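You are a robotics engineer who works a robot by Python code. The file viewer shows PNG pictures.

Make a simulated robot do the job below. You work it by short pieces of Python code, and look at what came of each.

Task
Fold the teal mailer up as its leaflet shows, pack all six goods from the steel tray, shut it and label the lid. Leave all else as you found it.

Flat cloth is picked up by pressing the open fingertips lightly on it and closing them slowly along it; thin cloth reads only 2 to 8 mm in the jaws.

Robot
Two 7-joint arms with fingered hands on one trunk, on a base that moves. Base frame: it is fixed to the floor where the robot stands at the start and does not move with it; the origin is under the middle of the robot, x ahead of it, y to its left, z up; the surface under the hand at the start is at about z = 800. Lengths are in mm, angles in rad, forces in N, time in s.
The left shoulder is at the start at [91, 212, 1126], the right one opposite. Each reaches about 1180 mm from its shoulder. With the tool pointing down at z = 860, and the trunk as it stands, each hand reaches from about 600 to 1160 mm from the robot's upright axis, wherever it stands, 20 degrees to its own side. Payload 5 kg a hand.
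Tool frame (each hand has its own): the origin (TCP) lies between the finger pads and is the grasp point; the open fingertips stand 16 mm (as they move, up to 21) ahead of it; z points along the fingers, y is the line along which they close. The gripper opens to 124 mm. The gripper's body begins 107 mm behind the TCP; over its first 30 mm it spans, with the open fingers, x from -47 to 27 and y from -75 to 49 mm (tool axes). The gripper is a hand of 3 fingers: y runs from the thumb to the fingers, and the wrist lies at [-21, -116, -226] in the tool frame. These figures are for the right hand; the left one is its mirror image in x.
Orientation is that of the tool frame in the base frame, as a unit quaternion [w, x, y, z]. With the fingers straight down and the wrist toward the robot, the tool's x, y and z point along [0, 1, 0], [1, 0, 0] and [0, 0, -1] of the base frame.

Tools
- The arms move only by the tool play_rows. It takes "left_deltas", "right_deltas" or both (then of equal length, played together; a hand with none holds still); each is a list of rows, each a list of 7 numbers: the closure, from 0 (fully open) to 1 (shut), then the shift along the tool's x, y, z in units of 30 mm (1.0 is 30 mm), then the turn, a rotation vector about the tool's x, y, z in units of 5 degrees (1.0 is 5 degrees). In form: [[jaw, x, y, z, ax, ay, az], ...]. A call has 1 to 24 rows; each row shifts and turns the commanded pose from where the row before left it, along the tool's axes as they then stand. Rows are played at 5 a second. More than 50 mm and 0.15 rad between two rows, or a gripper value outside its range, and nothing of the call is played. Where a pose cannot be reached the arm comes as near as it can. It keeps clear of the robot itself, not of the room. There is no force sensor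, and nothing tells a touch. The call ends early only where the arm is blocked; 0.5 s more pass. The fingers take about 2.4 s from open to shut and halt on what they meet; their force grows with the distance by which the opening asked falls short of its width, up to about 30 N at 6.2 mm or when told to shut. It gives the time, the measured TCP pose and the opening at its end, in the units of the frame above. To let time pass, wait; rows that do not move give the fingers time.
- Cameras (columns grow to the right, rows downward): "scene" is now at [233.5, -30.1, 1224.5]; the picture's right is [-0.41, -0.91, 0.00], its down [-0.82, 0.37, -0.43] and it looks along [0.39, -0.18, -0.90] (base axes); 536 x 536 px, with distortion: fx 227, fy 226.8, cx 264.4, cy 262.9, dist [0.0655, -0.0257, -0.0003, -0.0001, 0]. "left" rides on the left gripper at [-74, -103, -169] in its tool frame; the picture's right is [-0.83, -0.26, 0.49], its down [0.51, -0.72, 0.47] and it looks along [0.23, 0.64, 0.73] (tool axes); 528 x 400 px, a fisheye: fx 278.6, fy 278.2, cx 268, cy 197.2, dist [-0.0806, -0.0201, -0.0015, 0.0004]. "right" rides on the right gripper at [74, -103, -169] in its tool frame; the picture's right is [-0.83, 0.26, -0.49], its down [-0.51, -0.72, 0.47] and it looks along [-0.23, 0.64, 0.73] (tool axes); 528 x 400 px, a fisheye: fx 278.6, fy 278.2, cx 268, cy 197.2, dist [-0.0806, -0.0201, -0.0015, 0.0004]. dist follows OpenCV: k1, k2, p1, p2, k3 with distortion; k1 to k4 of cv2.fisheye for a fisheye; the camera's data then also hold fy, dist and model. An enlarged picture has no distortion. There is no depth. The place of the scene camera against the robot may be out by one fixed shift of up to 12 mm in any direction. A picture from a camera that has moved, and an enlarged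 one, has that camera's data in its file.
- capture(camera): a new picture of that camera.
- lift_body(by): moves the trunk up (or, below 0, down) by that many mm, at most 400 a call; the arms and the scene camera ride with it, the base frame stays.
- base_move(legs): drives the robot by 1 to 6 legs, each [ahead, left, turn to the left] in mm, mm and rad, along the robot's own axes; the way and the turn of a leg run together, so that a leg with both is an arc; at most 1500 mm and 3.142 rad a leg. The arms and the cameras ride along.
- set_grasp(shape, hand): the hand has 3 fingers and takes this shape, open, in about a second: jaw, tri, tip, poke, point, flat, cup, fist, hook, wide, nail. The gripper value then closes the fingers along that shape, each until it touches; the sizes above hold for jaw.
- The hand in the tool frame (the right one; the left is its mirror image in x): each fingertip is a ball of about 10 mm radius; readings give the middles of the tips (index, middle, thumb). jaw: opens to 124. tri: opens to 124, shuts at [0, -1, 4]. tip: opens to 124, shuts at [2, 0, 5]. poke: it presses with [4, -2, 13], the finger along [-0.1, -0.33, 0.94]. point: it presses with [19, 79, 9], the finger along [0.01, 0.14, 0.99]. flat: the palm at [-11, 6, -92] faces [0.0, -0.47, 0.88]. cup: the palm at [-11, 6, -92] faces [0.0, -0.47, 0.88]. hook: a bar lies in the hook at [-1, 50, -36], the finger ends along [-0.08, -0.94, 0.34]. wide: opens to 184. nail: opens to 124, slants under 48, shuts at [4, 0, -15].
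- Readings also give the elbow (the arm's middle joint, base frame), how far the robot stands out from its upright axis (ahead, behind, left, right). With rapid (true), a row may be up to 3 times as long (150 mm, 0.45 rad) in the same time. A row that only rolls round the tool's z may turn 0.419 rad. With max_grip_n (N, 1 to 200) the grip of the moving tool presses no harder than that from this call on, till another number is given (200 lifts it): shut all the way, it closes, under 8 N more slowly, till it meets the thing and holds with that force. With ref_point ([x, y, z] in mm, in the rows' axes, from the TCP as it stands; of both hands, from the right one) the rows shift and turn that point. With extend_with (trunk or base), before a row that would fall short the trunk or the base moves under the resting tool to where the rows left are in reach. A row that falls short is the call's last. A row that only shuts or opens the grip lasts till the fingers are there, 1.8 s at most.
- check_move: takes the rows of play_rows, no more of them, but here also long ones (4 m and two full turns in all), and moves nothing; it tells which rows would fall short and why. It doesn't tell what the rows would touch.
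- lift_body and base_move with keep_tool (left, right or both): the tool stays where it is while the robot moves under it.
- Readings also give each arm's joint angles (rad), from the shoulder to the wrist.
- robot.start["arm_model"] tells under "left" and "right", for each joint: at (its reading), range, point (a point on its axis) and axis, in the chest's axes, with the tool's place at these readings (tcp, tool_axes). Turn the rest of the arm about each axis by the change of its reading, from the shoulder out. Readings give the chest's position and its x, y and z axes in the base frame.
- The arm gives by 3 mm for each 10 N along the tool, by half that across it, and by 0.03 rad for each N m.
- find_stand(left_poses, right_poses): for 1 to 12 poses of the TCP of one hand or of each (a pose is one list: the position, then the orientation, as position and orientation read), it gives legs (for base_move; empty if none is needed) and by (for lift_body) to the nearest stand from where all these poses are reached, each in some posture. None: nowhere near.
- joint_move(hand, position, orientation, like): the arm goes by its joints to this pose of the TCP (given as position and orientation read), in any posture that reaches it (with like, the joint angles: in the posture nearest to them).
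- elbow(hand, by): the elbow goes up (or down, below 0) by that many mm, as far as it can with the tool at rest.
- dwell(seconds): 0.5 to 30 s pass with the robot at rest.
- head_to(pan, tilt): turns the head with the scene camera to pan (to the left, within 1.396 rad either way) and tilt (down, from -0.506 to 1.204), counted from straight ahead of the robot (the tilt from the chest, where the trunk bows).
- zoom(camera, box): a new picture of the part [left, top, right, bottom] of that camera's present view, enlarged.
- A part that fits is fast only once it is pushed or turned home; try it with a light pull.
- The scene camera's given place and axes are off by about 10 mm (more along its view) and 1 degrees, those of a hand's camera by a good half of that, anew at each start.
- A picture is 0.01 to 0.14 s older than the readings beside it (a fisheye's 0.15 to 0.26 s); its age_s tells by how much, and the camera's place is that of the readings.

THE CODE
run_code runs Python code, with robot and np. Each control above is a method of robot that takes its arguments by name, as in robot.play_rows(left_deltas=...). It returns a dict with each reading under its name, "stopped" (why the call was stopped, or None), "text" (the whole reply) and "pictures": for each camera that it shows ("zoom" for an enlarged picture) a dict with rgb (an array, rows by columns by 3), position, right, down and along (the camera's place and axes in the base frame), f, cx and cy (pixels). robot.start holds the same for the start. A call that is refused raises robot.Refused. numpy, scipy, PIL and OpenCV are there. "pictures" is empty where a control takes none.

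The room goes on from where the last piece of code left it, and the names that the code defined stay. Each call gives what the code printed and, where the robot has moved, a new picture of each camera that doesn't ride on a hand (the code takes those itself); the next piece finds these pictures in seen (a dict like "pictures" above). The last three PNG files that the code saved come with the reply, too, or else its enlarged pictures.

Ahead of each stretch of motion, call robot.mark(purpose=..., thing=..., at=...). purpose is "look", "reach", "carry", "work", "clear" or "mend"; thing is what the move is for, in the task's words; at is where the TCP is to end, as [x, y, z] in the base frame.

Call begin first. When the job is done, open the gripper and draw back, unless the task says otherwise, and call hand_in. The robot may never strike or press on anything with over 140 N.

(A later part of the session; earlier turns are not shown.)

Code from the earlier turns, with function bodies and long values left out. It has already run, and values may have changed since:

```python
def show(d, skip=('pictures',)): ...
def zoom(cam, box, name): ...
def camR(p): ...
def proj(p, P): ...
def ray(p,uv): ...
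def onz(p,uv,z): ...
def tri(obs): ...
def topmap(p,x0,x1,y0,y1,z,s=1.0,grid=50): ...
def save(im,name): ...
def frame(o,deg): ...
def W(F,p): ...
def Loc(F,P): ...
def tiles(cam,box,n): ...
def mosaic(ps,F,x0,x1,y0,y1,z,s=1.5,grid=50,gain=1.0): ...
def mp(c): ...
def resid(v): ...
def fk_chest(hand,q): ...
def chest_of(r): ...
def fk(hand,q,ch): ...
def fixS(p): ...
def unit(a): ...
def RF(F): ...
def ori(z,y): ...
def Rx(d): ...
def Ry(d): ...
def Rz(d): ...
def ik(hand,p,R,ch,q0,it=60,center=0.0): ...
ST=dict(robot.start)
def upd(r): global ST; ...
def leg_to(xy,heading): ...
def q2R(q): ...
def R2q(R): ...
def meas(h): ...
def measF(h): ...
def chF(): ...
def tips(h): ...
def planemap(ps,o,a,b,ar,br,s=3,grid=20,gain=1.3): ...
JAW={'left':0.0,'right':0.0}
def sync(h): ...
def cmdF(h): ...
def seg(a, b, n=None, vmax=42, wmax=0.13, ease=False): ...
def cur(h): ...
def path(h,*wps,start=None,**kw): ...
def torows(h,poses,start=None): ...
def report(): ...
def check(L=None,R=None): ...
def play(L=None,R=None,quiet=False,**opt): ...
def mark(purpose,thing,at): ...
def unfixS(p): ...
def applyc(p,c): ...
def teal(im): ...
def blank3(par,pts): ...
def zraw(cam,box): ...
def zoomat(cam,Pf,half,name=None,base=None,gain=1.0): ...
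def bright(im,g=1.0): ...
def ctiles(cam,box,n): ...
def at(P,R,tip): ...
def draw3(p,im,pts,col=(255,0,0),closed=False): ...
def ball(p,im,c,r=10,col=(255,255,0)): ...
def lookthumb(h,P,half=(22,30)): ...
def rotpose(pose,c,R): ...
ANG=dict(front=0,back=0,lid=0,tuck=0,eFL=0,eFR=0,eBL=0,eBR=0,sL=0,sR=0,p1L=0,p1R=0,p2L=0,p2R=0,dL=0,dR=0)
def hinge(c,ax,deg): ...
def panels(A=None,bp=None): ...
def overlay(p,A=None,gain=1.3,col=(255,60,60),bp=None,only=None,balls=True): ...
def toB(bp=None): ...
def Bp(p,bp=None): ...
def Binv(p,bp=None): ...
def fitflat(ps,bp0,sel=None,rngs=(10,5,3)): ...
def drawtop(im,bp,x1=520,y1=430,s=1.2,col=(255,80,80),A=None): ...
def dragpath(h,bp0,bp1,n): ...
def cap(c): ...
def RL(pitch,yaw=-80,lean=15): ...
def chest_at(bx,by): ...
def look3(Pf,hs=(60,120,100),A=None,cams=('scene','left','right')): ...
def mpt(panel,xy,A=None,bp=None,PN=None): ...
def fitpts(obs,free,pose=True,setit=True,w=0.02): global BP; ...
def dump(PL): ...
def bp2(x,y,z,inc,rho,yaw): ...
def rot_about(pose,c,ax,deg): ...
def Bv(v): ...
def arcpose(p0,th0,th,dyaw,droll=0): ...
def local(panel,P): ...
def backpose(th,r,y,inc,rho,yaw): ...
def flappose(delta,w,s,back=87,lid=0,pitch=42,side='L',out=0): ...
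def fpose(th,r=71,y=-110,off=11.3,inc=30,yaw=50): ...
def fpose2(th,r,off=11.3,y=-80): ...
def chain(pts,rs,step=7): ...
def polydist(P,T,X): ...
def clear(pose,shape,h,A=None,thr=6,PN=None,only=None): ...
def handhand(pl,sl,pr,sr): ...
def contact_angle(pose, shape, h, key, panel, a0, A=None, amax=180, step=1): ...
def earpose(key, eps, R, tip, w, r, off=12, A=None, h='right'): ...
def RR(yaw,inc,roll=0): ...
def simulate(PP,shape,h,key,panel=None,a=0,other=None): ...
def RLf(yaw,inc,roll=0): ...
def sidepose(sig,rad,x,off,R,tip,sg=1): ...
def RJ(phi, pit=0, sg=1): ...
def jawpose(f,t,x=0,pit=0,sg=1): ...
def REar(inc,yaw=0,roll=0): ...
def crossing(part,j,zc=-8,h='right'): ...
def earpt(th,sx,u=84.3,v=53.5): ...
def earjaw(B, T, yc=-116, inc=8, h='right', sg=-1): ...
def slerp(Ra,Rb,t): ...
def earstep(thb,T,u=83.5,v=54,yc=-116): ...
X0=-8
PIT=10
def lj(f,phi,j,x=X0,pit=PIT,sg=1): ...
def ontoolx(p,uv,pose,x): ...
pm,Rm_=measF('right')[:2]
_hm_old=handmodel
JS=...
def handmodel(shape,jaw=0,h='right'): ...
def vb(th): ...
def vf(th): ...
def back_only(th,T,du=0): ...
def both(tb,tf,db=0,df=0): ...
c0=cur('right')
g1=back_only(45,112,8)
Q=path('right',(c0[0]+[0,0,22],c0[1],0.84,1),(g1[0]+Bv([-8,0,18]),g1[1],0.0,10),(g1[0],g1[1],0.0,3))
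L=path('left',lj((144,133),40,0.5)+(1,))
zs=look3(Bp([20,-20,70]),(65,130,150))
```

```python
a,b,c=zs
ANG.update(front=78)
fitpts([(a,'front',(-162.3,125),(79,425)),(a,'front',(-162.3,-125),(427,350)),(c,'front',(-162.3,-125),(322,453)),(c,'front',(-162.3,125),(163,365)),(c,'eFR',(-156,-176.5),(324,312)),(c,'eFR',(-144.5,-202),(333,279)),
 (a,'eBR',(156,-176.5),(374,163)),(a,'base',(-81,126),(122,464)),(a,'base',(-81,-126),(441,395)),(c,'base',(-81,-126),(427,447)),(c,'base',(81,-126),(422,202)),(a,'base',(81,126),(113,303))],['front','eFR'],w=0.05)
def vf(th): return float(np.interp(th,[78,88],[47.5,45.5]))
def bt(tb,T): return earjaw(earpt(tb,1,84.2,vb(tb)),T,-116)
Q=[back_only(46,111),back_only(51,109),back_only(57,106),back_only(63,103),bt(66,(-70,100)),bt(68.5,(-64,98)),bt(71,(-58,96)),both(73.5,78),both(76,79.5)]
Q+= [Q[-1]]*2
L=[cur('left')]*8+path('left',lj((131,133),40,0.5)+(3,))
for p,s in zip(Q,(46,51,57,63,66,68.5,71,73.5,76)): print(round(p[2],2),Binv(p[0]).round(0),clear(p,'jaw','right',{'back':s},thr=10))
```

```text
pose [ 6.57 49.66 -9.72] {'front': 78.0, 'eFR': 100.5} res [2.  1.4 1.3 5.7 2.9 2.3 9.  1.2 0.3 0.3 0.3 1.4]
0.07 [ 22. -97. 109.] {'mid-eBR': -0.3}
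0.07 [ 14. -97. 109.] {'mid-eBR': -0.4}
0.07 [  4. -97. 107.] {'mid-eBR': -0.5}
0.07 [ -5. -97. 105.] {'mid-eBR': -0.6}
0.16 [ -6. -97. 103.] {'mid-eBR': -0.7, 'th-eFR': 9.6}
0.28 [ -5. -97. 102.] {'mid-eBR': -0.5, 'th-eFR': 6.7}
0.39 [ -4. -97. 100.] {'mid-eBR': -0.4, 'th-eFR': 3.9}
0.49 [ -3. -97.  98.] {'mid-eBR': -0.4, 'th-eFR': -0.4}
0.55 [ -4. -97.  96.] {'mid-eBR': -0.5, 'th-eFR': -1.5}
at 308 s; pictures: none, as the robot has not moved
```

```python
mark('mend','pull front and back walls upright by their ears',Q[-1][0])
play(L,Q)
print([Binv(t).round(1) for t in tips('right')])
ANG.update(back=76,front=80,sL=90,p1L=5,p2L=5)
zs=[zoomat('scene',Bp([0,0,70]),65),zoomat('scene',Bp([10,-125,85]),30),zoomat('right',Bp([0,-60,70]),110)]
for z,n in zip(zs,'abc'): save(overlay(z,gain=1.5),n+'.png')
```

```text
TEXT: ["left joints allow a turn about the tool's z of: [1.571, -4.189]", "right joints allow a turn about the tool's z of: [2.967, -2.967]"]
t 311.1
left at [ 26.5  215.76 112.05] off [ 0.87  0.29 -0.04] rot off [-0.17 -0.28  0.02] w 62.2 q [ 0.89  0.52 -0.37  1.23  1.98 -1.5  -1.59] elb [-394.  483.  193.]
   tips [[13.8, 182.7, 134.0], [37.9, 181.7, 137.1], [31.9, 244.6, 81.8]]
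right at [-13.65 -47.47  99.15] off [-0.07 -2.08  2.66] rot off [-0.07 -0.11 -0.35] w 58.9 q [ 0.33  0.28 -0.1   1.71  1.64 -0.62  0.04] elb [-606. -296.   69.]
   tips [[25.1, -47.4, 112.8], [26.6, -51.6, 91.0], [-49.6, -38.5, 93.5]]
[array([ 34.7, -92.6, 112.8]), array([ 36.9, -96.4,  91. ]), array([-40.5, -96.4,  93.5])]
at 312 s; pictures: scene, a.png, b.png, c.png
```

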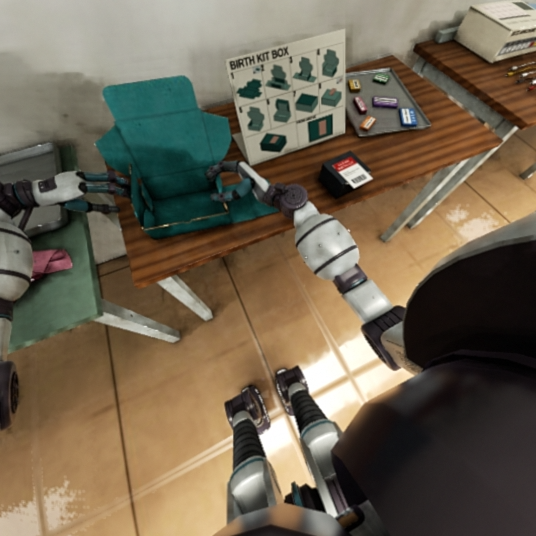

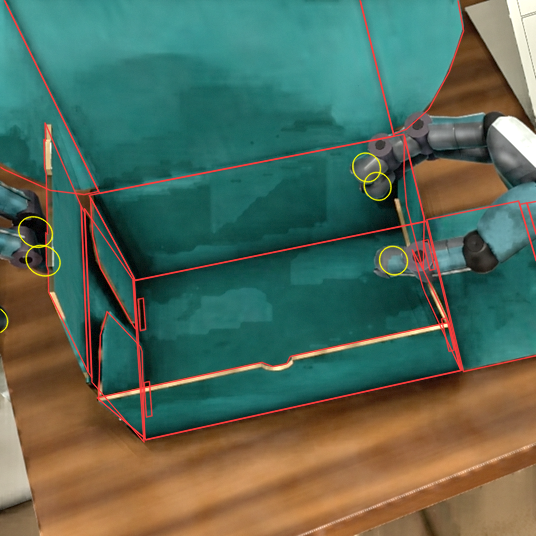

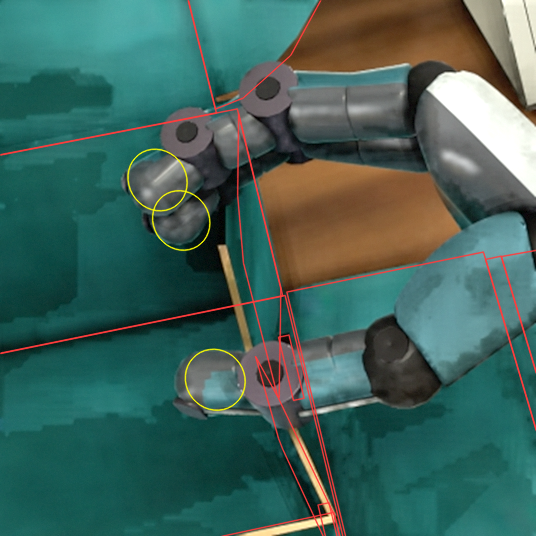

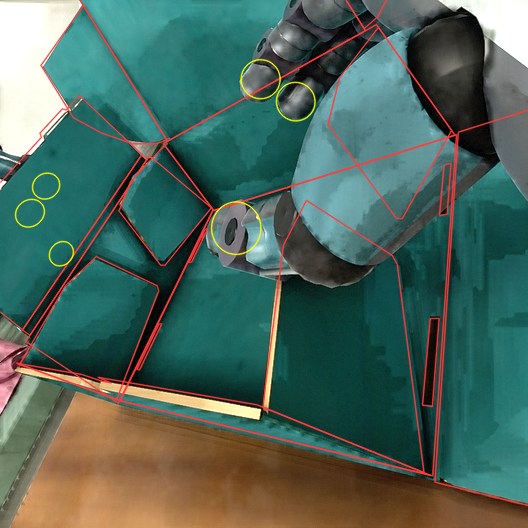

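```python
Q=[both(78,81),both(80,82.5),both(82,84)]
print([round(p[2],3) for p in Q])
play(R=Q+[Q[-1]])
print([Binv(t).round(1) for t in tips('right')])
ANG.update(back=81,front=84,eBR=104,lid=-4)
zs=[zoomat('scene',Bp([0,0,70]),65),zoomat('scene',Bp([10,-125,85]),30),zoomat('right',Bp([0,-60,70]),110)]
for z,n in zip(zs,'abc'): save(overlay(z,gain=1.5),n+'.png')
```

```text
[0.604, 0.653, 0.701]
TEXT: ["right joints allow a turn about the tool's z of: [2.967, -2.793]"]
t 313.3
left at [ 26.32 216.02 112.15] off [0.68 0.55 0.06] rot off [-0.18 -0.17 -0.02] w 61.9 q [ 0.89  0.52 -0.36  1.23  1.98 -1.5  -1.59] elb [-394.  483.  193.]
   tips [[13.1, 182.5, 132.8], [37.7, 182.0, 137.2], [31.7, 244.8, 81.9]]
right at [-16.49 -45.6   94.65] off [-1.39 -0.47  1.46] rot off [-0.35 -0.3  -0.27] w 32.9 q [ 0.32  0.27 -0.09  1.7   1.66 -0.63 -0.01] elb [-612. -289.   66.]
   tips [[-5.1, -45.6, 105.3], [9.0, -49.3, 83.5], [-26.2, -45.7, 95.4]]
[array([  4.5, -95.9, 105.3]), array([ 19.1, -97.1,  83.5]), array([-16.2, -99.5,  95.4])]
at 314 s; pictures: scene, a.png, b.png, c.png
```

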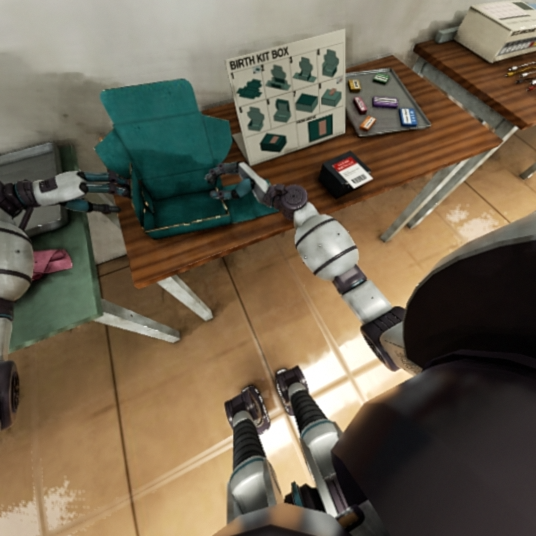

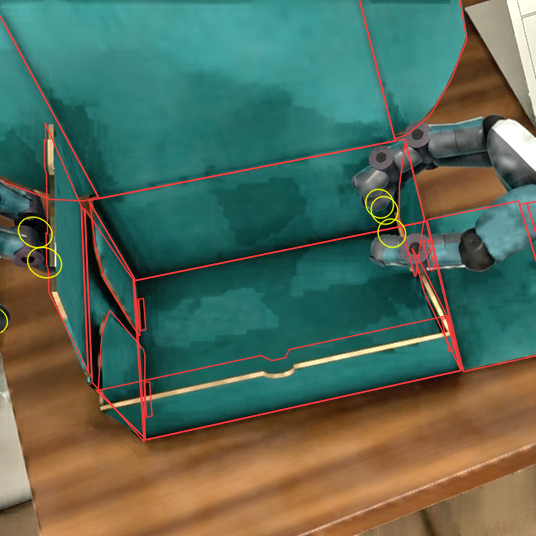

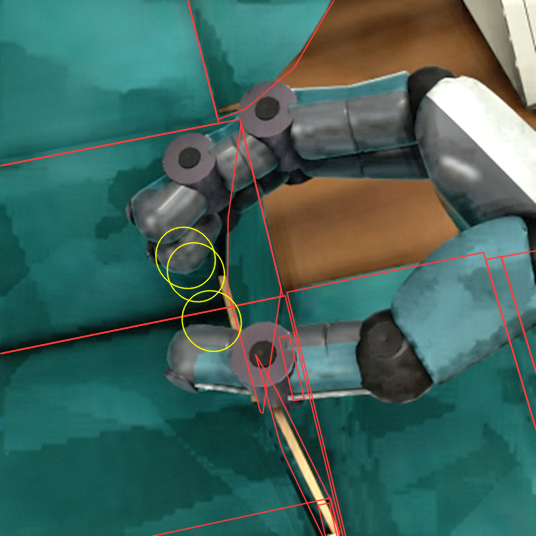

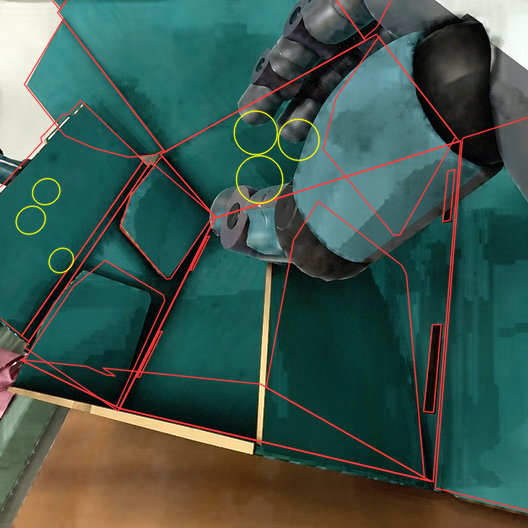

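```python
upd(robot.dwell(seconds=0.5))
print(ST['right_fingertips'],ST['right_width'],[Binv(t).round(1) for t in tips('right')]); report()
ANG.update(front=75)
zs=[zoomat('scene',Bp([0,0,70]),65),zoomat('scene',Bp([10,-125,85]),30),zoomat('right',Bp([-20,-110,80]),60)]
for z,n in zip(zs,'abc'): save(overlay(z,gain=1.5),n+'.png')
```

```text
[[7.9, 28.1, 4.5], [-16.7, 29.5, 5.1], [1.9, -29.8, 4.0]] 35.1 [array([ 21.5, -91.5, 111.6]), array([ 26.9, -94.5,  87.8]), array([-34.6, -92.5,  96.1])]
left at [ 25.34 215.1  111.25] off [-0.3  -0.36 -0.84] rot off [-0.18 -0.17 -0.02] w 62.0 q [ 0.88  0.52 -0.37  1.23  1.98 -1.5  -1.59] elb [-393.  484.  194.]
   tips [[11.5, 180.9, 132.5], [36.7, 181.1, 136.3], [30.7, 243.9, 81.0]]
right at [-14.79 -44.99  99.85] off [0.31 0.13 6.66] rot off [-0.25  0.28 -0.39] w 35.1 q [ 0.33  0.28 -0.09  1.71  1.65 -0.63  0.02] elb [-607. -294.   69.]
   tips [[12.3, -44.1, 111.6], [17.2, -48.0, 87.8], [-43.2, -35.7, 96.1]]
at 315 s; pictures: scene, a.png, b.png, c.png
```

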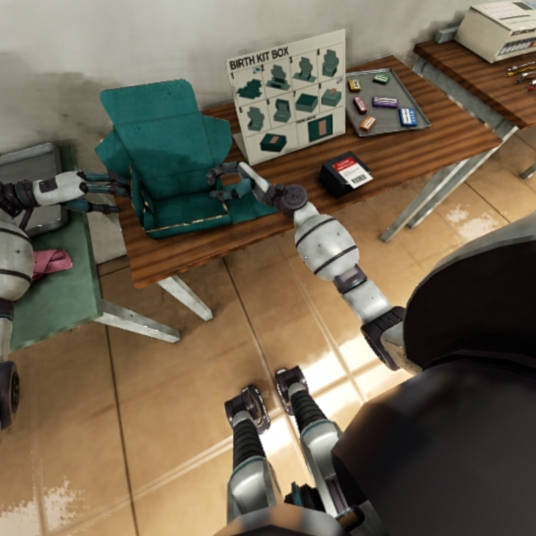

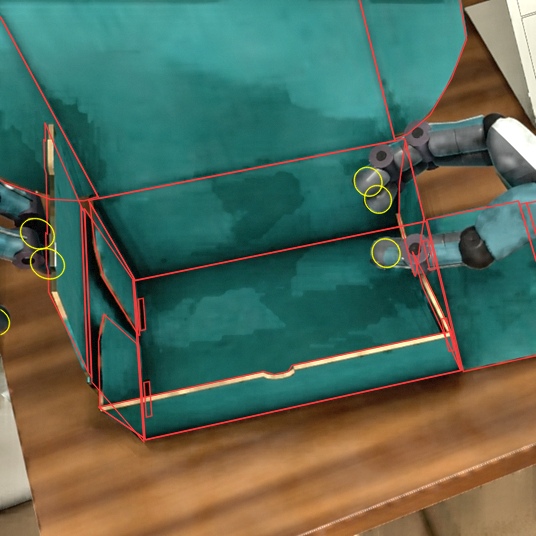

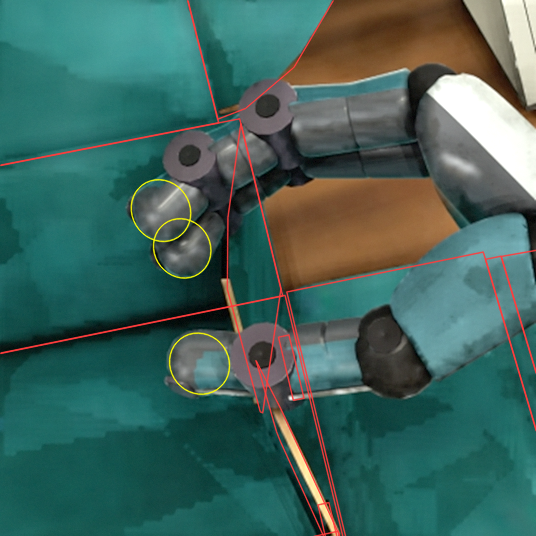

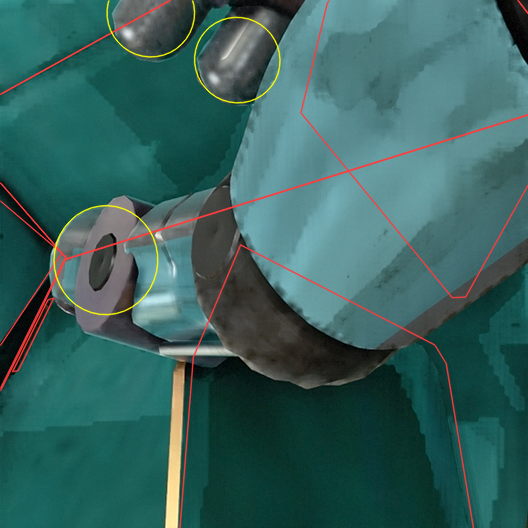

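```python
Q=[earjaw((46,89.7),(-40,92),-116),earjaw((44.3,88.6),(-35.5,91.5),-116),earjaw((42.6,87.5),(-31,91),-116)]
print([round(p[2],3) for p in Q])
play(R=Q,max_grip_n=4)
print(ST['right_fingertips'],ST['right_width'],[Binv(t).round(1) for t in tips('right')])
upd(robot.dwell(seconds=0.8)); report()
print(ST['right_fingertips'],ST['right_width'],[Binv(t).round(1) for t in tips('right')])
ANG.update(back=85,front=84)
zs=[zoomat('scene',Bp([0,0,70]),65),zoomat('scene',Bp([10,-125,85]),30),zoomat('right',Bp([0,-60,70]),110)]
for z,n in zip(zs,'abc'): save(overlay(z,gain=1.5),n+'.png')
```

```text
[0.752, 0.811, 0.869]
TEXT: ["right joints allow a turn about the tool's z of: [2.967, -2.967]"]
t 315.9
left at [ 25.72 215.22 113.75] off [ 0.09 -0.25  1.66] rot off [-0.17 -0.28  0.02] w 61.9 q [ 0.89  0.52 -0.37  1.23  1.98 -1.5  -1.59] elb [-394.  484.  196.]
   tips [[13.0, 182.9, 134.1], [37.1, 181.2, 138.8], [31.2, 244.0, 83.5]]
right at [-12.98 -46.54  97.35] off [-1.05 -0.88  4.22] rot off [-0.17 -0.18 -0.35] w 33.4 q [ 0.33  0.28 -0.09  1.7   1.65 -0.63  0.03] elb [-606. -295.   67.]
   tips [[10.4, -44.3, 107.9], [14.1, -49.4, 86.5], [-34.1, -40.5, 94.5]]
[[7.7, 24.0, 5.2], [-14.6, 25.1, 4.0], [1.0, -22.0, 2.2]] 33.4 [array([ 19.6, -92. , 107.9]), array([ 24.2, -96.4,  86.5]), array([-24.8, -95.7,  94.5])]
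left at [ 25.65 215.09 113.55] off [ 0.02 -0.37  1.46] rot off [-0.17 -0.21 -0.13] w 61.9 q [ 0.89  0.52 -0.37  1.23  1.98 -1.5  -1.59] elb [-395.  483.  194.]
   tips [[11.1, 182.5, 134.7], [37.0, 181.0, 138.6], [31.1, 243.9, 83.3]]
right at [-12.86 -46.61  97.25] off [-0.92 -0.95  4.12] rot off [-0.22 -0.24 -0.42] w 33.1 q [ 0.33  0.28 -0.09  1.7   1.65 -0.63  0.02] elb [-606. -295.   67.]
   tips [[9.3, -45.5, 108.3], [14.2, -49.5, 86.4], [-33.9, -40.5, 94.4]]
[[8.1, 23.1, 3.9], [-14.6, 25.1, 4.0], [1.0, -22.0, 2.2]] 33.1 [array([ 18.8, -93.3, 108.3]), array([ 24.3, -96.5,  86.4]), array([-24.7, -95.7,  94.4])]
at 317 s; pictures: scene, a.png, b.png, c.png
```

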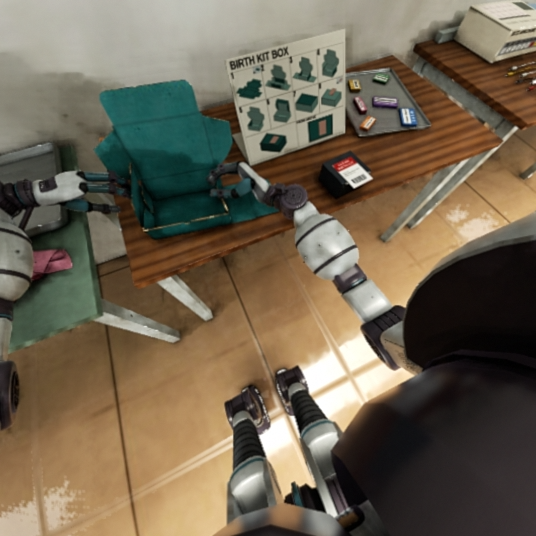

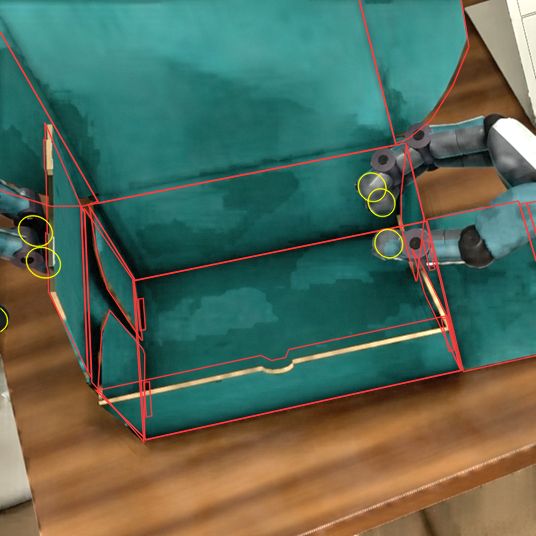

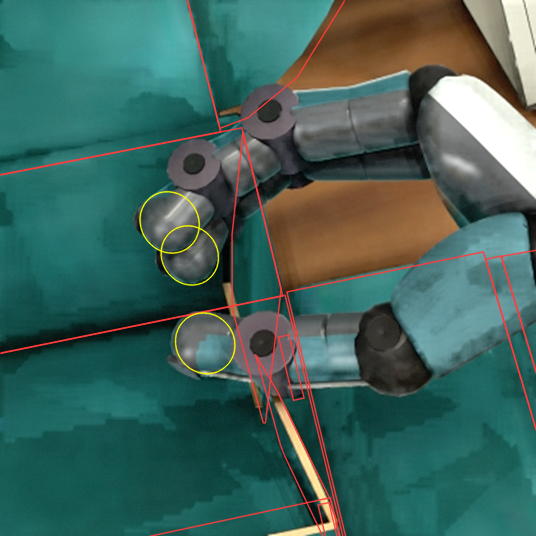

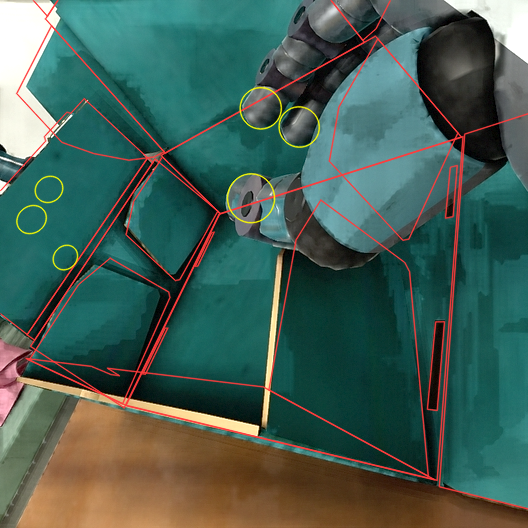

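```python
ANG.update(back=82.5,front=78)
zs=[zoomat('left',Bp([-85,125,50]),45),zoomat('scene',Bp([-70,125,50]),24),zoomat('right',Bp([0,125,60]),40)]
for z,n in zip(zs,'abc'): save(overlay(z,gain=1.8,only=['none']),n+'.png')
```

```text
at 317 s; pictures: a.png, b.png, c.png
```

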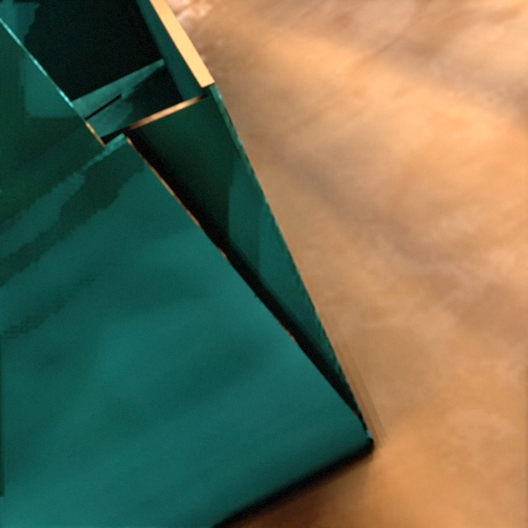

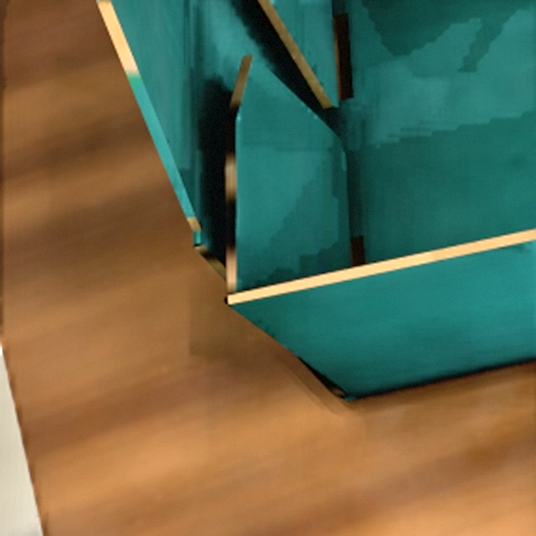

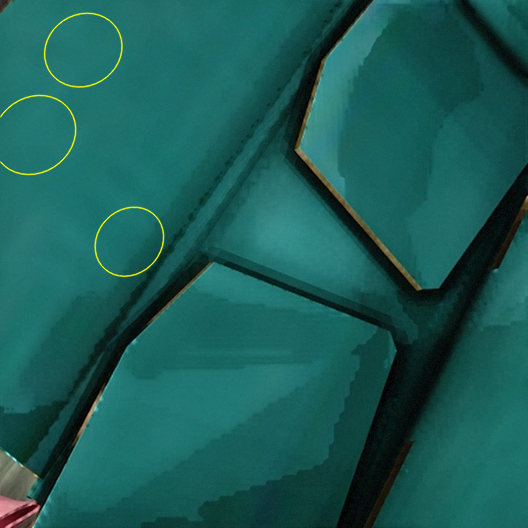

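```python
Q=[earjaw((44.6,88),(-29.6,91),-116)]
print([round(p[2],3) for p in Q])
Q=[(Q[0][0],Q[0][1],JAW['right'])]
play(R=Q*2,max_grip_n=11)
print(ST['right_fingertips'],ST['right_width'],[Binv(t).round(1) for t in tips('right')])
upd(robot.dwell(seconds=0.6)); report()
print(ST['right_fingertips'],ST['right_width'],[Binv(t).round(1) for t in tips('right')])
ANG.update(back=85,front=84)
zs=[zoomat('scene',Bp([0,0,70]),65),zoomat('scene',Bp([10,-125,85]),30),zoomat('right',Bp([0,-60,70]),110)]
for z,n in zip(zs,'abc'): save(overlay(z,gain=1.5),n+'.png')
```

```text
[0.864]
TEXT: ["right joints allow a turn about the tool's z of: [2.967, -2.793]"]
t 317.5
left at [ 25.68 215.   113.45] off [ 0.05 -0.47  1.36] rot off [-0.17 -0.21 -0.13] w 62.0 q [ 0.89  0.52 -0.37  1.23  1.98 -1.5  -1.59] elb [-395.  483.  194.]
   tips [[11.9, 181.0, 134.6], [37.0, 180.9, 138.5], [31.1, 243.8, 83.2]]
right at [-12.   -45.63  96.05] off [-1.75  0.33  2.71] rot off [-0.15 -0.5  -0.26] w 26.0 q [ 0.33  0.27 -0.09  1.69  1.66 -0.63  0.01] elb [-606. -290.   70.]
   tips [[3.3, -44.0, 106.6], [11.4, -49.0, 84.6], [-23.3, -43.3, 94.9]]
[[8.4, 16.4, 3.1], [-15.0, 21.4, 2.9], [0.9, -11.6, 0.2]] 26.0 [array([ 12.6, -92.9, 106.6]), array([ 21.5, -96.4,  84.6]), array([-13.8, -96.7,  94.9])]
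left at [ 25.9  214.96 113.45] off [ 0.27 -0.51  1.36] rot off [-0.17 -0.21 -0.13] w 62.0 q [ 0.89  0.52 -0.37  1.23  1.98 -1.5  -1.59] elb [-393.  482.  198.]
   tips [[12.8, 181.5, 133.9], [37.2, 180.9, 138.5], [31.4, 243.8, 83.2]]
right at [-11.21 -46.54  96.25] off [-0.96 -0.59  2.91] rot off [-0.21 -0.34 -0.34] w 15.0 q [ 0.33  0.27 -0.09  1.69  1.66 -0.63  0.01] elb [-606. -293.   68.]
   tips [[2.8, -44.2, 105.9], [8.3, -47.8, 84.0], [-25.6, -41.7, 94.0]]
[[7.9, 14.8, 3.7], [-14.9, 17.1, 4.3], [0.6, -15.2, 2.2]] 15.0 [array([ 12.1, -93.1, 105.9]), array([ 18.2, -95.8,  84. ]), array([-16.3, -95.5,  94. ])]
at 318 s; pictures: scene, a.png, b.png, c.png
```

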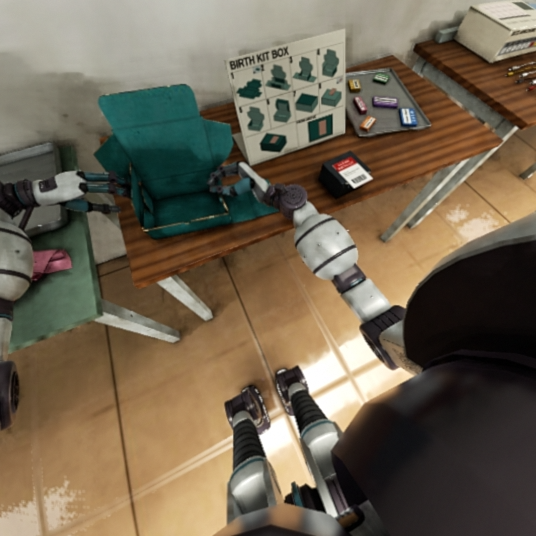

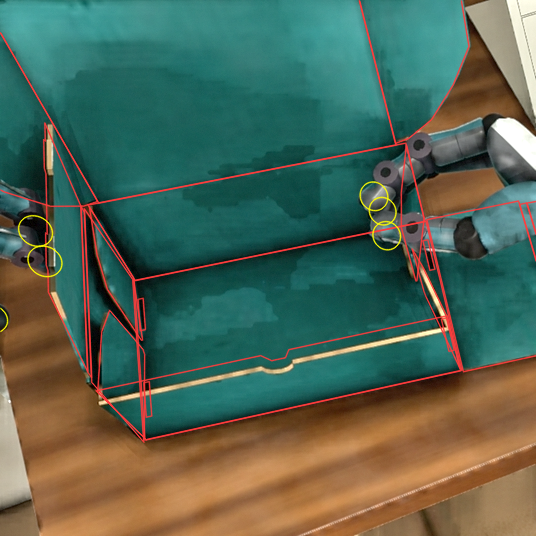

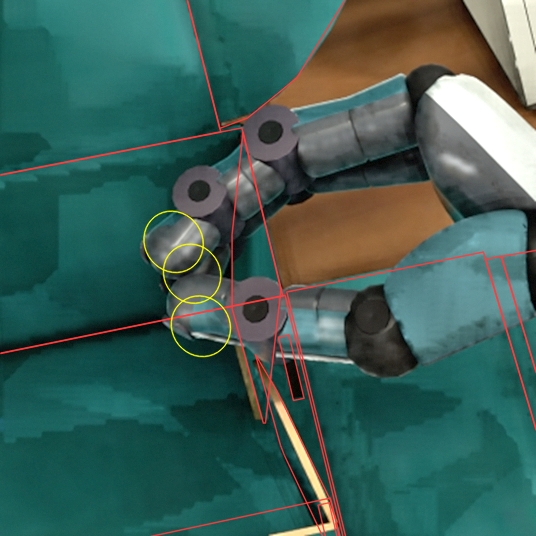

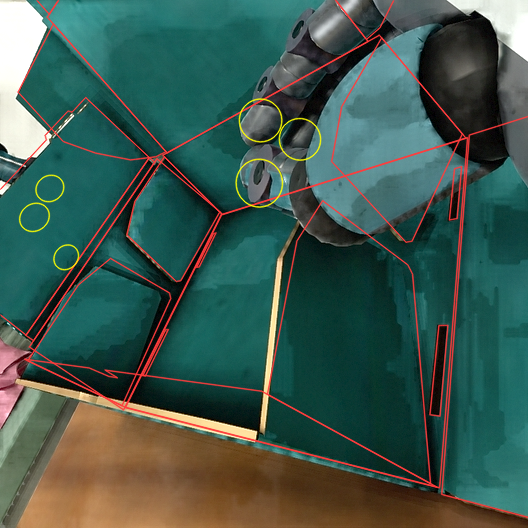

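```python
ANG.update(back=85,front=78,eFL=96,eBL=96)
B1=[lj((119,134),39.5,.5),lj((107,132),39,.5),lj((96,126),37,.5),lj((86,118),35,.5),lj((77,108),31,.5),lj((70,97),26,.5),lj((65,87),21,.5),lj((62.3,77),17,.5)]
B2=[jawpose(f,t,X0,PIT) for f,t in (((65,67),(139.5,53)),((70,58),(139.5,51)),((77,50),(139.5,49)),((85,44),(139.5,46)),((94,40),(139.3,43)),((103,37),(139.2,40)),((110.5,35),(139,36)))]
def inner_angle(p,h='left',k='L',s=90):
    S=np.vstack([v for n,v in handmodel('jaw',p[2],h).items() if n in('idx','mid')]); X=p[0]+S[:,:3]@p[1].T
    for th in range(185,-1,-1):
        P,T=panels({'s'+k:s,'p1'+k:th/2,'p2'+k:th/2})['in'+k]
        if (polydist(P,T,X)-S[:,3]).min()<0.5: return th+1
    return 0
for p in B1+B2:
    th=inner_angle(p); print(round(p[2],2),Binv(p[0]).round(0),th,clear(p,'jaw','left',{'p1L':th/2,'p2L':th/2},thr=10),round(handhand(p,'jaw',cur('right'),'jaw')))
check(B1+B2)
```

```text
0.5 [ -9. 155. 113.] 25 {'idx-inL': 0.8, 'mid-inL': 4.5} 195
0.5 [ -9. 143. 112.] 39 {'idx-inL': 1.1, 'mid-inL': 5.2} 182
0.5 [ -9. 133. 107.] 53 {'idx-inL': 0.8, 'mid-inL': 5.0} 170
0.5 [ -9. 123. 100.] 67 {'idx-inL': 0.6, 'mid-inL': 4.7} 157
0.5 [ -9. 115.  93.] 81 {'idx-inL': 0.6, 'mid-inL': 4.5, 'th-sL': 9.5} 145
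0.5 [ -9. 110.  85.] 94 {'idx-inL': 1.1, 'mid-inL': 4.7, 'th-sL': 5.7} 134
0.5 [ -9. 106.  79.] 103 {'idx-inL': 0.6, 'mid-inL': 4.1, 'th-sL': 3.3} 127
0.5 [ -9. 103.  72.] 112 {'idx-inL': 1.1, 'mid-inL': 4.3, 'th-sL': 2.3} 123
0.54 [ -9. 104.  67.] 122 {'idx-inL': 1.3, 'mid-inL': 4.4, 'th-sL': 1.3} 120
0.59 [ -9. 105.  61.] 132 {'idx-inL': 1.3, 'mid-inL': 4.2, 'th-sL': 1.2} 117
0.65 [ -9. 108.  56.] 142 {'idx-inL': 0.6, 'mid-inL': 3.2, 'th-sL': 1.0} 118
0.71 [ -9. 112.  52.] 153 {'idx-inL': 1.0, 'mid-inL': 3.1, 'th-sL': 1.0} 122
0.78 [ -9. 116.  48.] 164 {'idx-inL': 1.0, 'mid-inL': 2.5, 'th-sL': 0.8} 129
0.86 [ -9. 121.  45.] 175 {'idx-eFL': 5.0, 'idx-inL': 1.0, 'mid-eBL': 5.0, 'mid-inL': 1.8, 'th-sL': 0.7} 135
0.92 [ -9. 125.  42.] 184 {'idx-eFL': -2.2, 'idx-sL': 7.2, 'idx-inL': 0.9, 'mid-eFL': 9.6, 'mid-eBL': -2.6, 'mid-sL': 7.5, 'mid-inL': 0.8, 'th-sL': 0.8, 'th-inL': 7.3} 144
every row is in reach
left fingertips at the last pose, as now bent (base frame): [[611.0, 70.0, 837.0], [632.0, 59.0, 842.0], [654.0, 140.0, 842.0]]
at 318 s; pictures: scene
```

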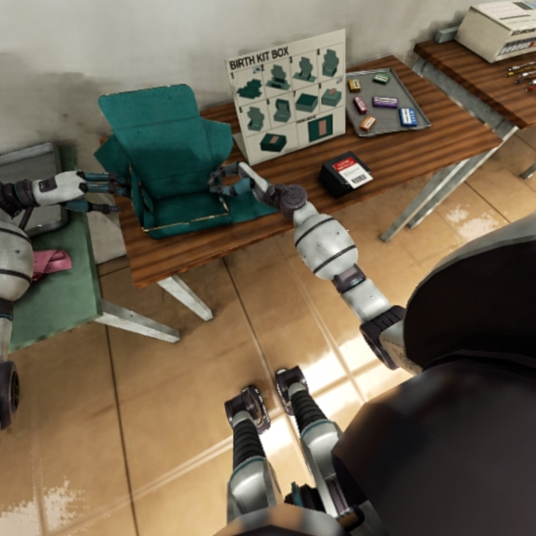

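```python
mark('work','roll left inner wall over the ears',B1[-1][0])
play(B1,max_grip_n=9)
print([Binv(t).round(1) for t in tips('left')],ST['right_fingertips'])
ANG.update(p1L=55,p2L=55)
zs=[zoomat('scene',Bp([0,30,70]),62),zoomat('left',Bp([-30,110,60]),130),zoomat('right',Bp([0,90,60]),60)]
for z,n in zip(zs,'abc'): save(overlay(z,gain=1.5),n+'.png')
```

```text
TEXT: ["left joints allow a turn about the tool's z of: [2.094, -3.491]"]
t 320.5
left at [ 13.53 152.11  75.05] off [-1.4  -0.9   3.37] rot off [-0.51  0.18  0.16] w 63.5 q [ 0.92  0.54 -0.57  1.44  1.63 -1.34 -1.38] elb [-385.  487.  204.]
   tips [[-0.6, 110.6, 81.7], [23.9, 111.0, 86.0], [20.3, 190.2, 58.4]]
right at [-11.16 -47.05  95.75] off [-0.91 -1.1   2.41] rot off [-0.15 -0.16 -0.4 ] w 17.0 q [ 0.33  0.27 -0.09  1.69  1.66 -0.63  0.01] elb [-606. -293.   68.]
   tips [[6.5, -43.8, 106.1], [8.6, -48.0, 82.5], [-29.9, -40.3, 92.5]]
[array([-17.4,  58.8,  81.7]), array([ 6.8, 63.4, 86. ]), array([-10.2, 140.8,  58.4])] [[8.3, 18.3, 5.2], [-15.8, 17.2, 4.8], [0.5, -19.9, 3.3]]
at 320 s; pictures: scene, a.png, b.png, c.png
```

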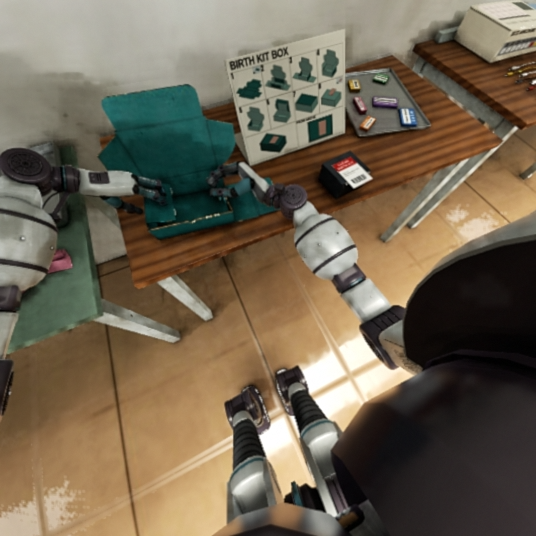

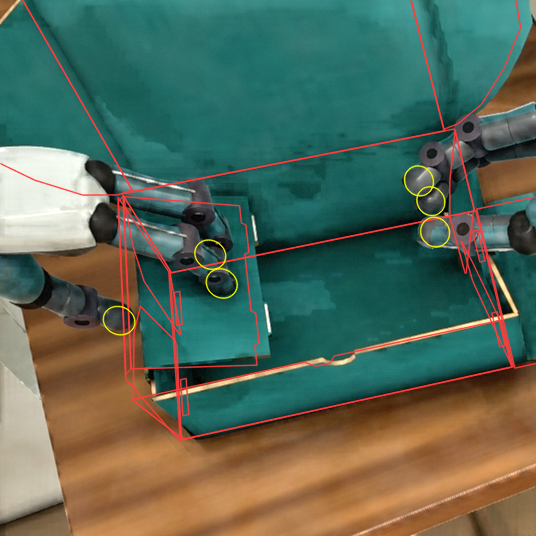

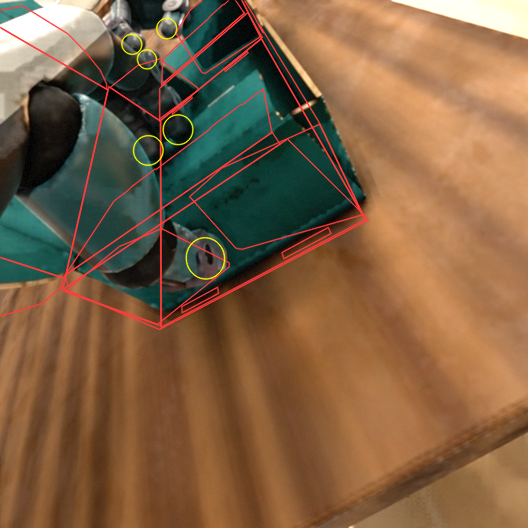

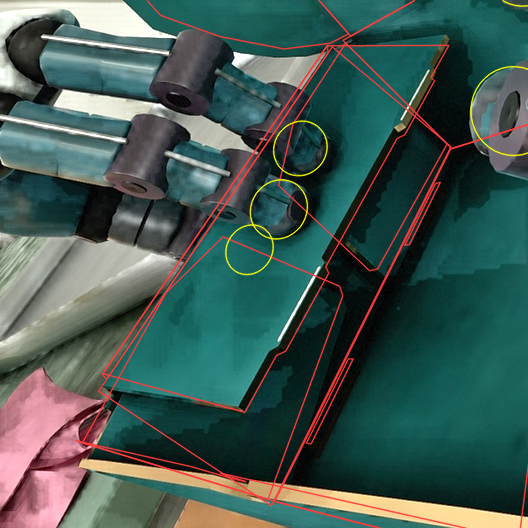

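```python
zs=[zoomat('scene',Bp([-10,0,50]),50),zoomat('left',Bp([-30,115,50]),100),zoomat('right',Bp([0,90,40]),55)]
for z,n in zip(zs,'abc'): save(bright(z['rgb'],2.2),n+'.png')
```

```text
at 320 s; pictures: a.png, b.png, c.png
```

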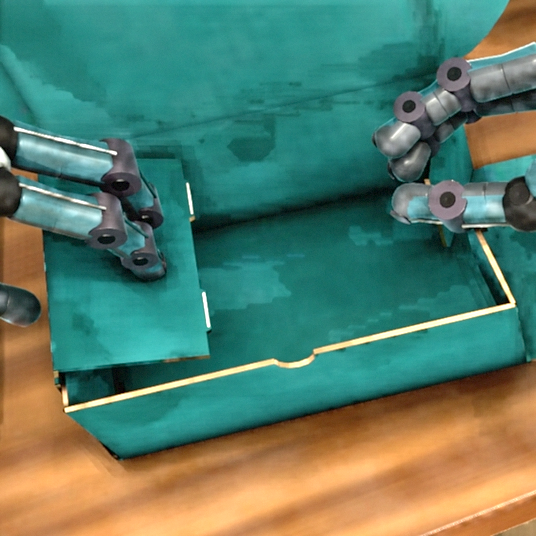

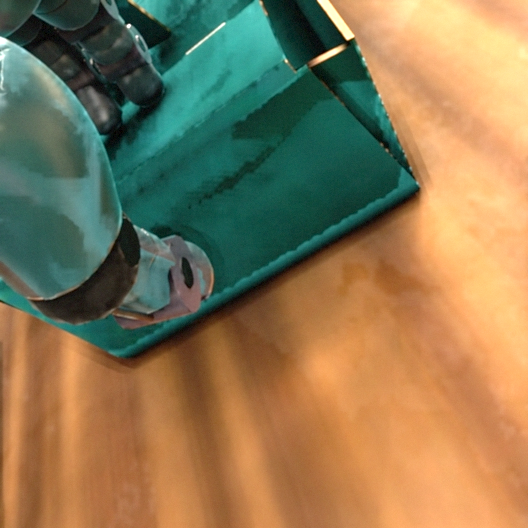

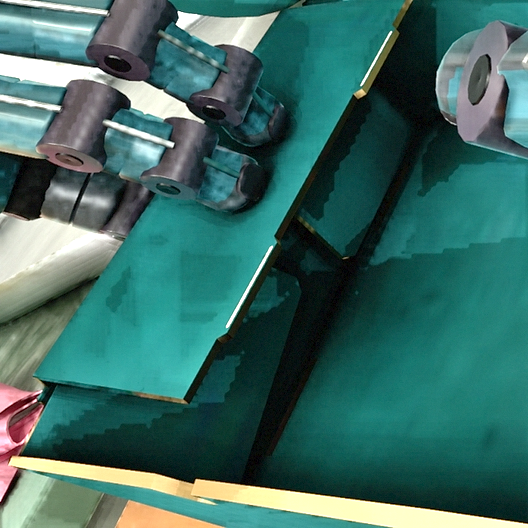

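```python
a,b,c=zs
obs=[(a,'front',(-162.3,125),(66,410)),(a,'front',(-162.3,-125),(515,305)),(a,'base',(-81,126),(120,458)),(a,'base',(-81,-126),(527,363)),(b,'base',(-81,126),(418,186)),(b,'base',(81,126),(120,355)),
(b,'front',(-162.3,125),(351,38)),(c,'front',(-162.3,125),(12,462)),(a,'inL',(-75.6,294.7),(209,357)),(a,'inL',(75.6,294.7),(180,158)),(c,'inL',(-75.6,294.7),(189,401)),(c,'inL',(-78.3,216),(37,377)),(b,'sL',(-82.6,209.4),(305,67)),(b,'inL',(-75.6,294.7),(262,1)),
(c,'eBL',(84.5,200),(345,259)),(c,'eFL',(-84.5,200),(297,282))]
fitpts(obs,['front','sL','p1L','p2L','eBL','eFL'],w=0.05)
for z,n in zip(zs,'abc'): save(overlay(z,gain=1.8),n+'.png')
print([Binv(t).round(1) for t in tips('left')],[Binv(t).round(1) for t in tips('right')])
```

```text
pose [ 3.39 39.02 -8.26] {'front': 77.3, 'sL': 88.9, 'p1L': 54.3, 'p2L': 52.0, 'eBL': 97.5, 'eFL': 91.7} res [1.8 0.8 1.8 1.2 2.1 1.6 1.  2.6 1.9 2.8 1.1 0.9 1.3 2.4 0.6 0.5]
[array([-14.2,  70.2,  81.7]), array([10. , 74.2, 86. ]), array([ -5. , 152. ,  58.4])] [array([ 15. , -81.5, 106.1]), array([ 17.7, -85.4,  82.5]), array([-21.6, -83.3,  92.5])]
at 320 s; pictures: a.png, b.png, c.png
```

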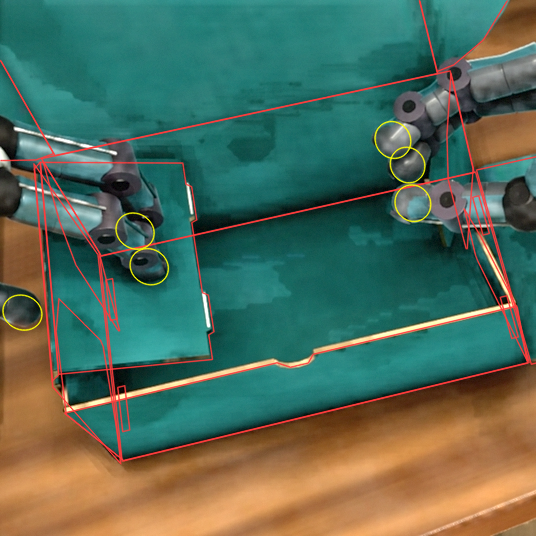

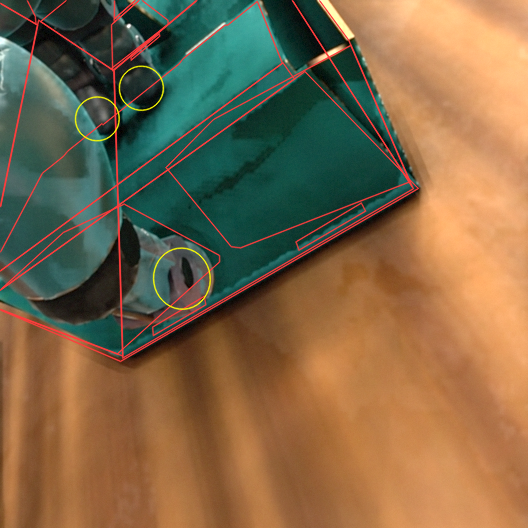

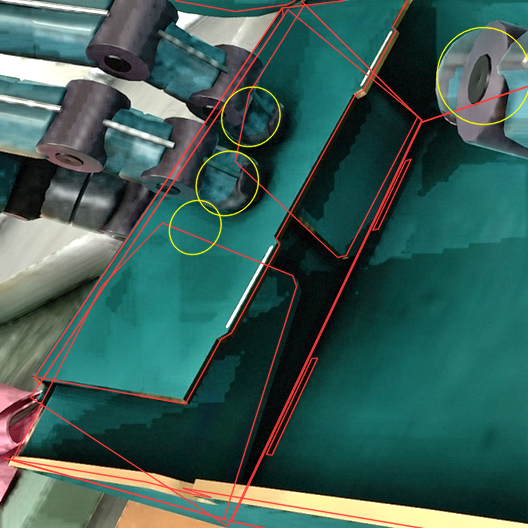

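```python
X0=-4
B2=[jawpose(f,t,X0,PIT) for f,t in (((67,69),(142,54)),((70,58),(139.5,51)),((77,50),(139.5,49)),((85,44),(139.5,46)),((94,40),(139.3,43)))]
print([round(p[2],2) for p in B2])
mark('work','press left inner wall down against the ears',B2[-1][0])
play(B2,max_grip_n=14)
print([Binv(t).round(1) for t in tips('left')],ST['left_fingertips'])
ANG.update(p1L=80,p2L=80)
zs=[zoomat('scene',Bp([0,30,70]),55),zoomat('left',Bp([-30,110,60]),130),zoomat('right',Bp([0,100,40]),50)]
for z,n in zip(zs,'abc'): save(overlay(z,gain=1.8),n+'.png')
```

```text
[0.54, 0.59, 0.65, 0.71, 0.78]
TEXT: ["left joints allow a turn about the tool's z of: [2.443, -3.665]"]
t 322.0
left at [ 12.4  144.27  77.15] off [ -2.52 -10.49  28.77] rot off [-5.35 -0.02 -0.23] w 57.6 q [ 1.    0.56 -0.72  1.55  1.39 -1.33 -1.19] elb [-363.  492.  226.]
   tips [[1.4, 101.4, 73.4], [22.4, 102.4, 76.9], [18.4, 176.7, 72.9]]
right at [-15.32 -49.21  94.85] off [-5.07 -3.26  1.51] rot off [-0.15 -0.16 -0.4 ] w 17.2 q [ 0.33  0.27 -0.09  1.68  1.66 -0.63  0.01] elb [-609. -292.   67.]
   tips [[2.4, -45.9, 105.2], [5.4, -50.2, 82.6], [-31.7, -42.1, 91.7]]
[array([-10.9,  61.5,  73.4]), array([ 9.7, 65.5, 76.9]), array([ -4.9, 138.4,  72.9])] [[-5.4, 43.9, 4.0], [15.5, 39.9, 4.3], [0.5, -33.1, 3.5]]
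at 322 s; pictures: scene, a.png, b.png, c.png
```

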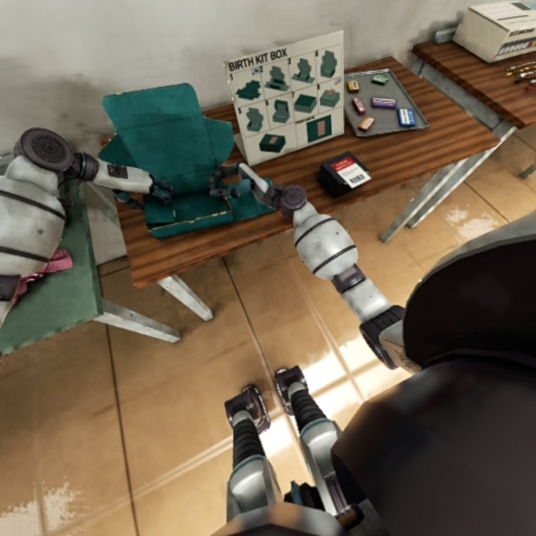

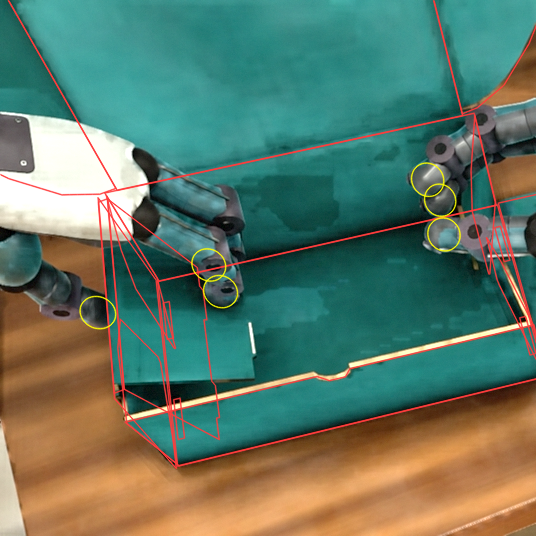

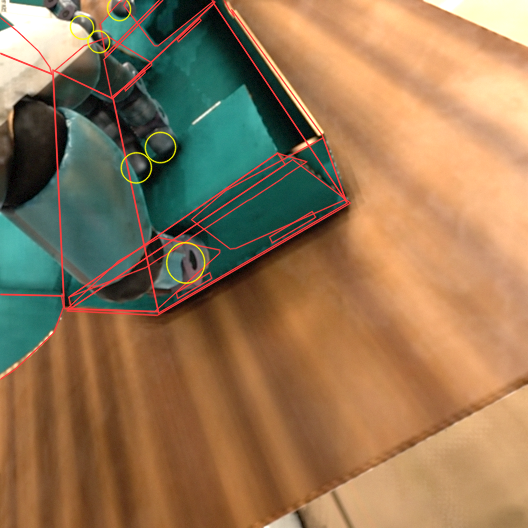

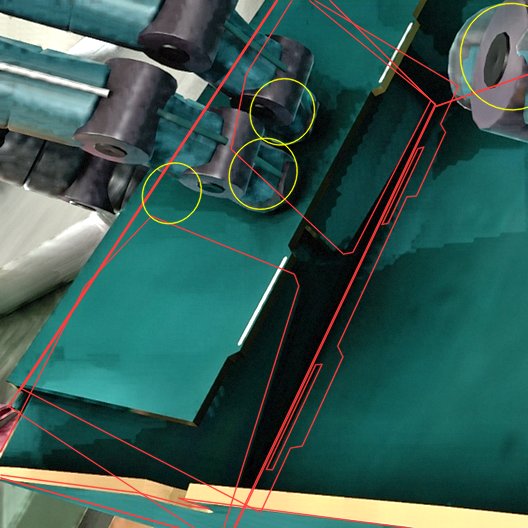

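```python
zs=[zoomat('scene',Bp([-70,120,80]),22),zoomat('left',Bp([-78,122,80]),36),zoomat('right',Bp([-70,120,75]),30)]
for z,n in zip(zs,'abc'): save(bright(z['rgb'],2.2),n+'.png')
pm,Rm_=measF('left')[:2]
mark('mend','left inner wall',pm+[0,0,1])
P=path('left',(pm+[0,0,-1],Rm_,0.52,2))
play(P,max_grip_n=6)
print([Binv(t).round(1) for t in tips('left')],ST['left_fingertips'])
```

```text
TEXT: ["left joints allow a turn about the tool's z of: [2.443, -3.665]"]
t 322.9
left at [ 12.73 142.81  79.95] off [ 0.33 -1.47  3.8 ] rot off [-1.06 -0.06  0.27] w 59.8 q [ 0.99  0.57 -0.7   1.57  1.39 -1.33 -1.18] elb [-366.  492.  222.]
   tips [[1.7, 101.7, 75.5], [23.8, 101.7, 79.7], [18.6, 182.7, 75.9]]
right at [-10.85 -47.06  96.25] off [-0.6  -1.11  2.91] rot off [-0.16 -0.27 -0.28] w 13.7 q [ 0.33  0.27 -0.09  1.69  1.65 -0.63  0.01] elb [-606. -294.   67.]
   tips [[6.8, -43.8, 106.7], [9.0, -48.1, 83.4], [-28.8, -40.1, 91.7]]
[array([-10.7,  61.8,  75.5]), array([11.2, 64.9, 79.7]), array([ -5.6, 144.4,  75.9])] [[-6.2, 42.0, 5.2], [16.1, 39.1, 5.2], [-0.3, -40.5, 2.2]]
at 323 s; pictures: scene, a.png, b.png, c.png
```

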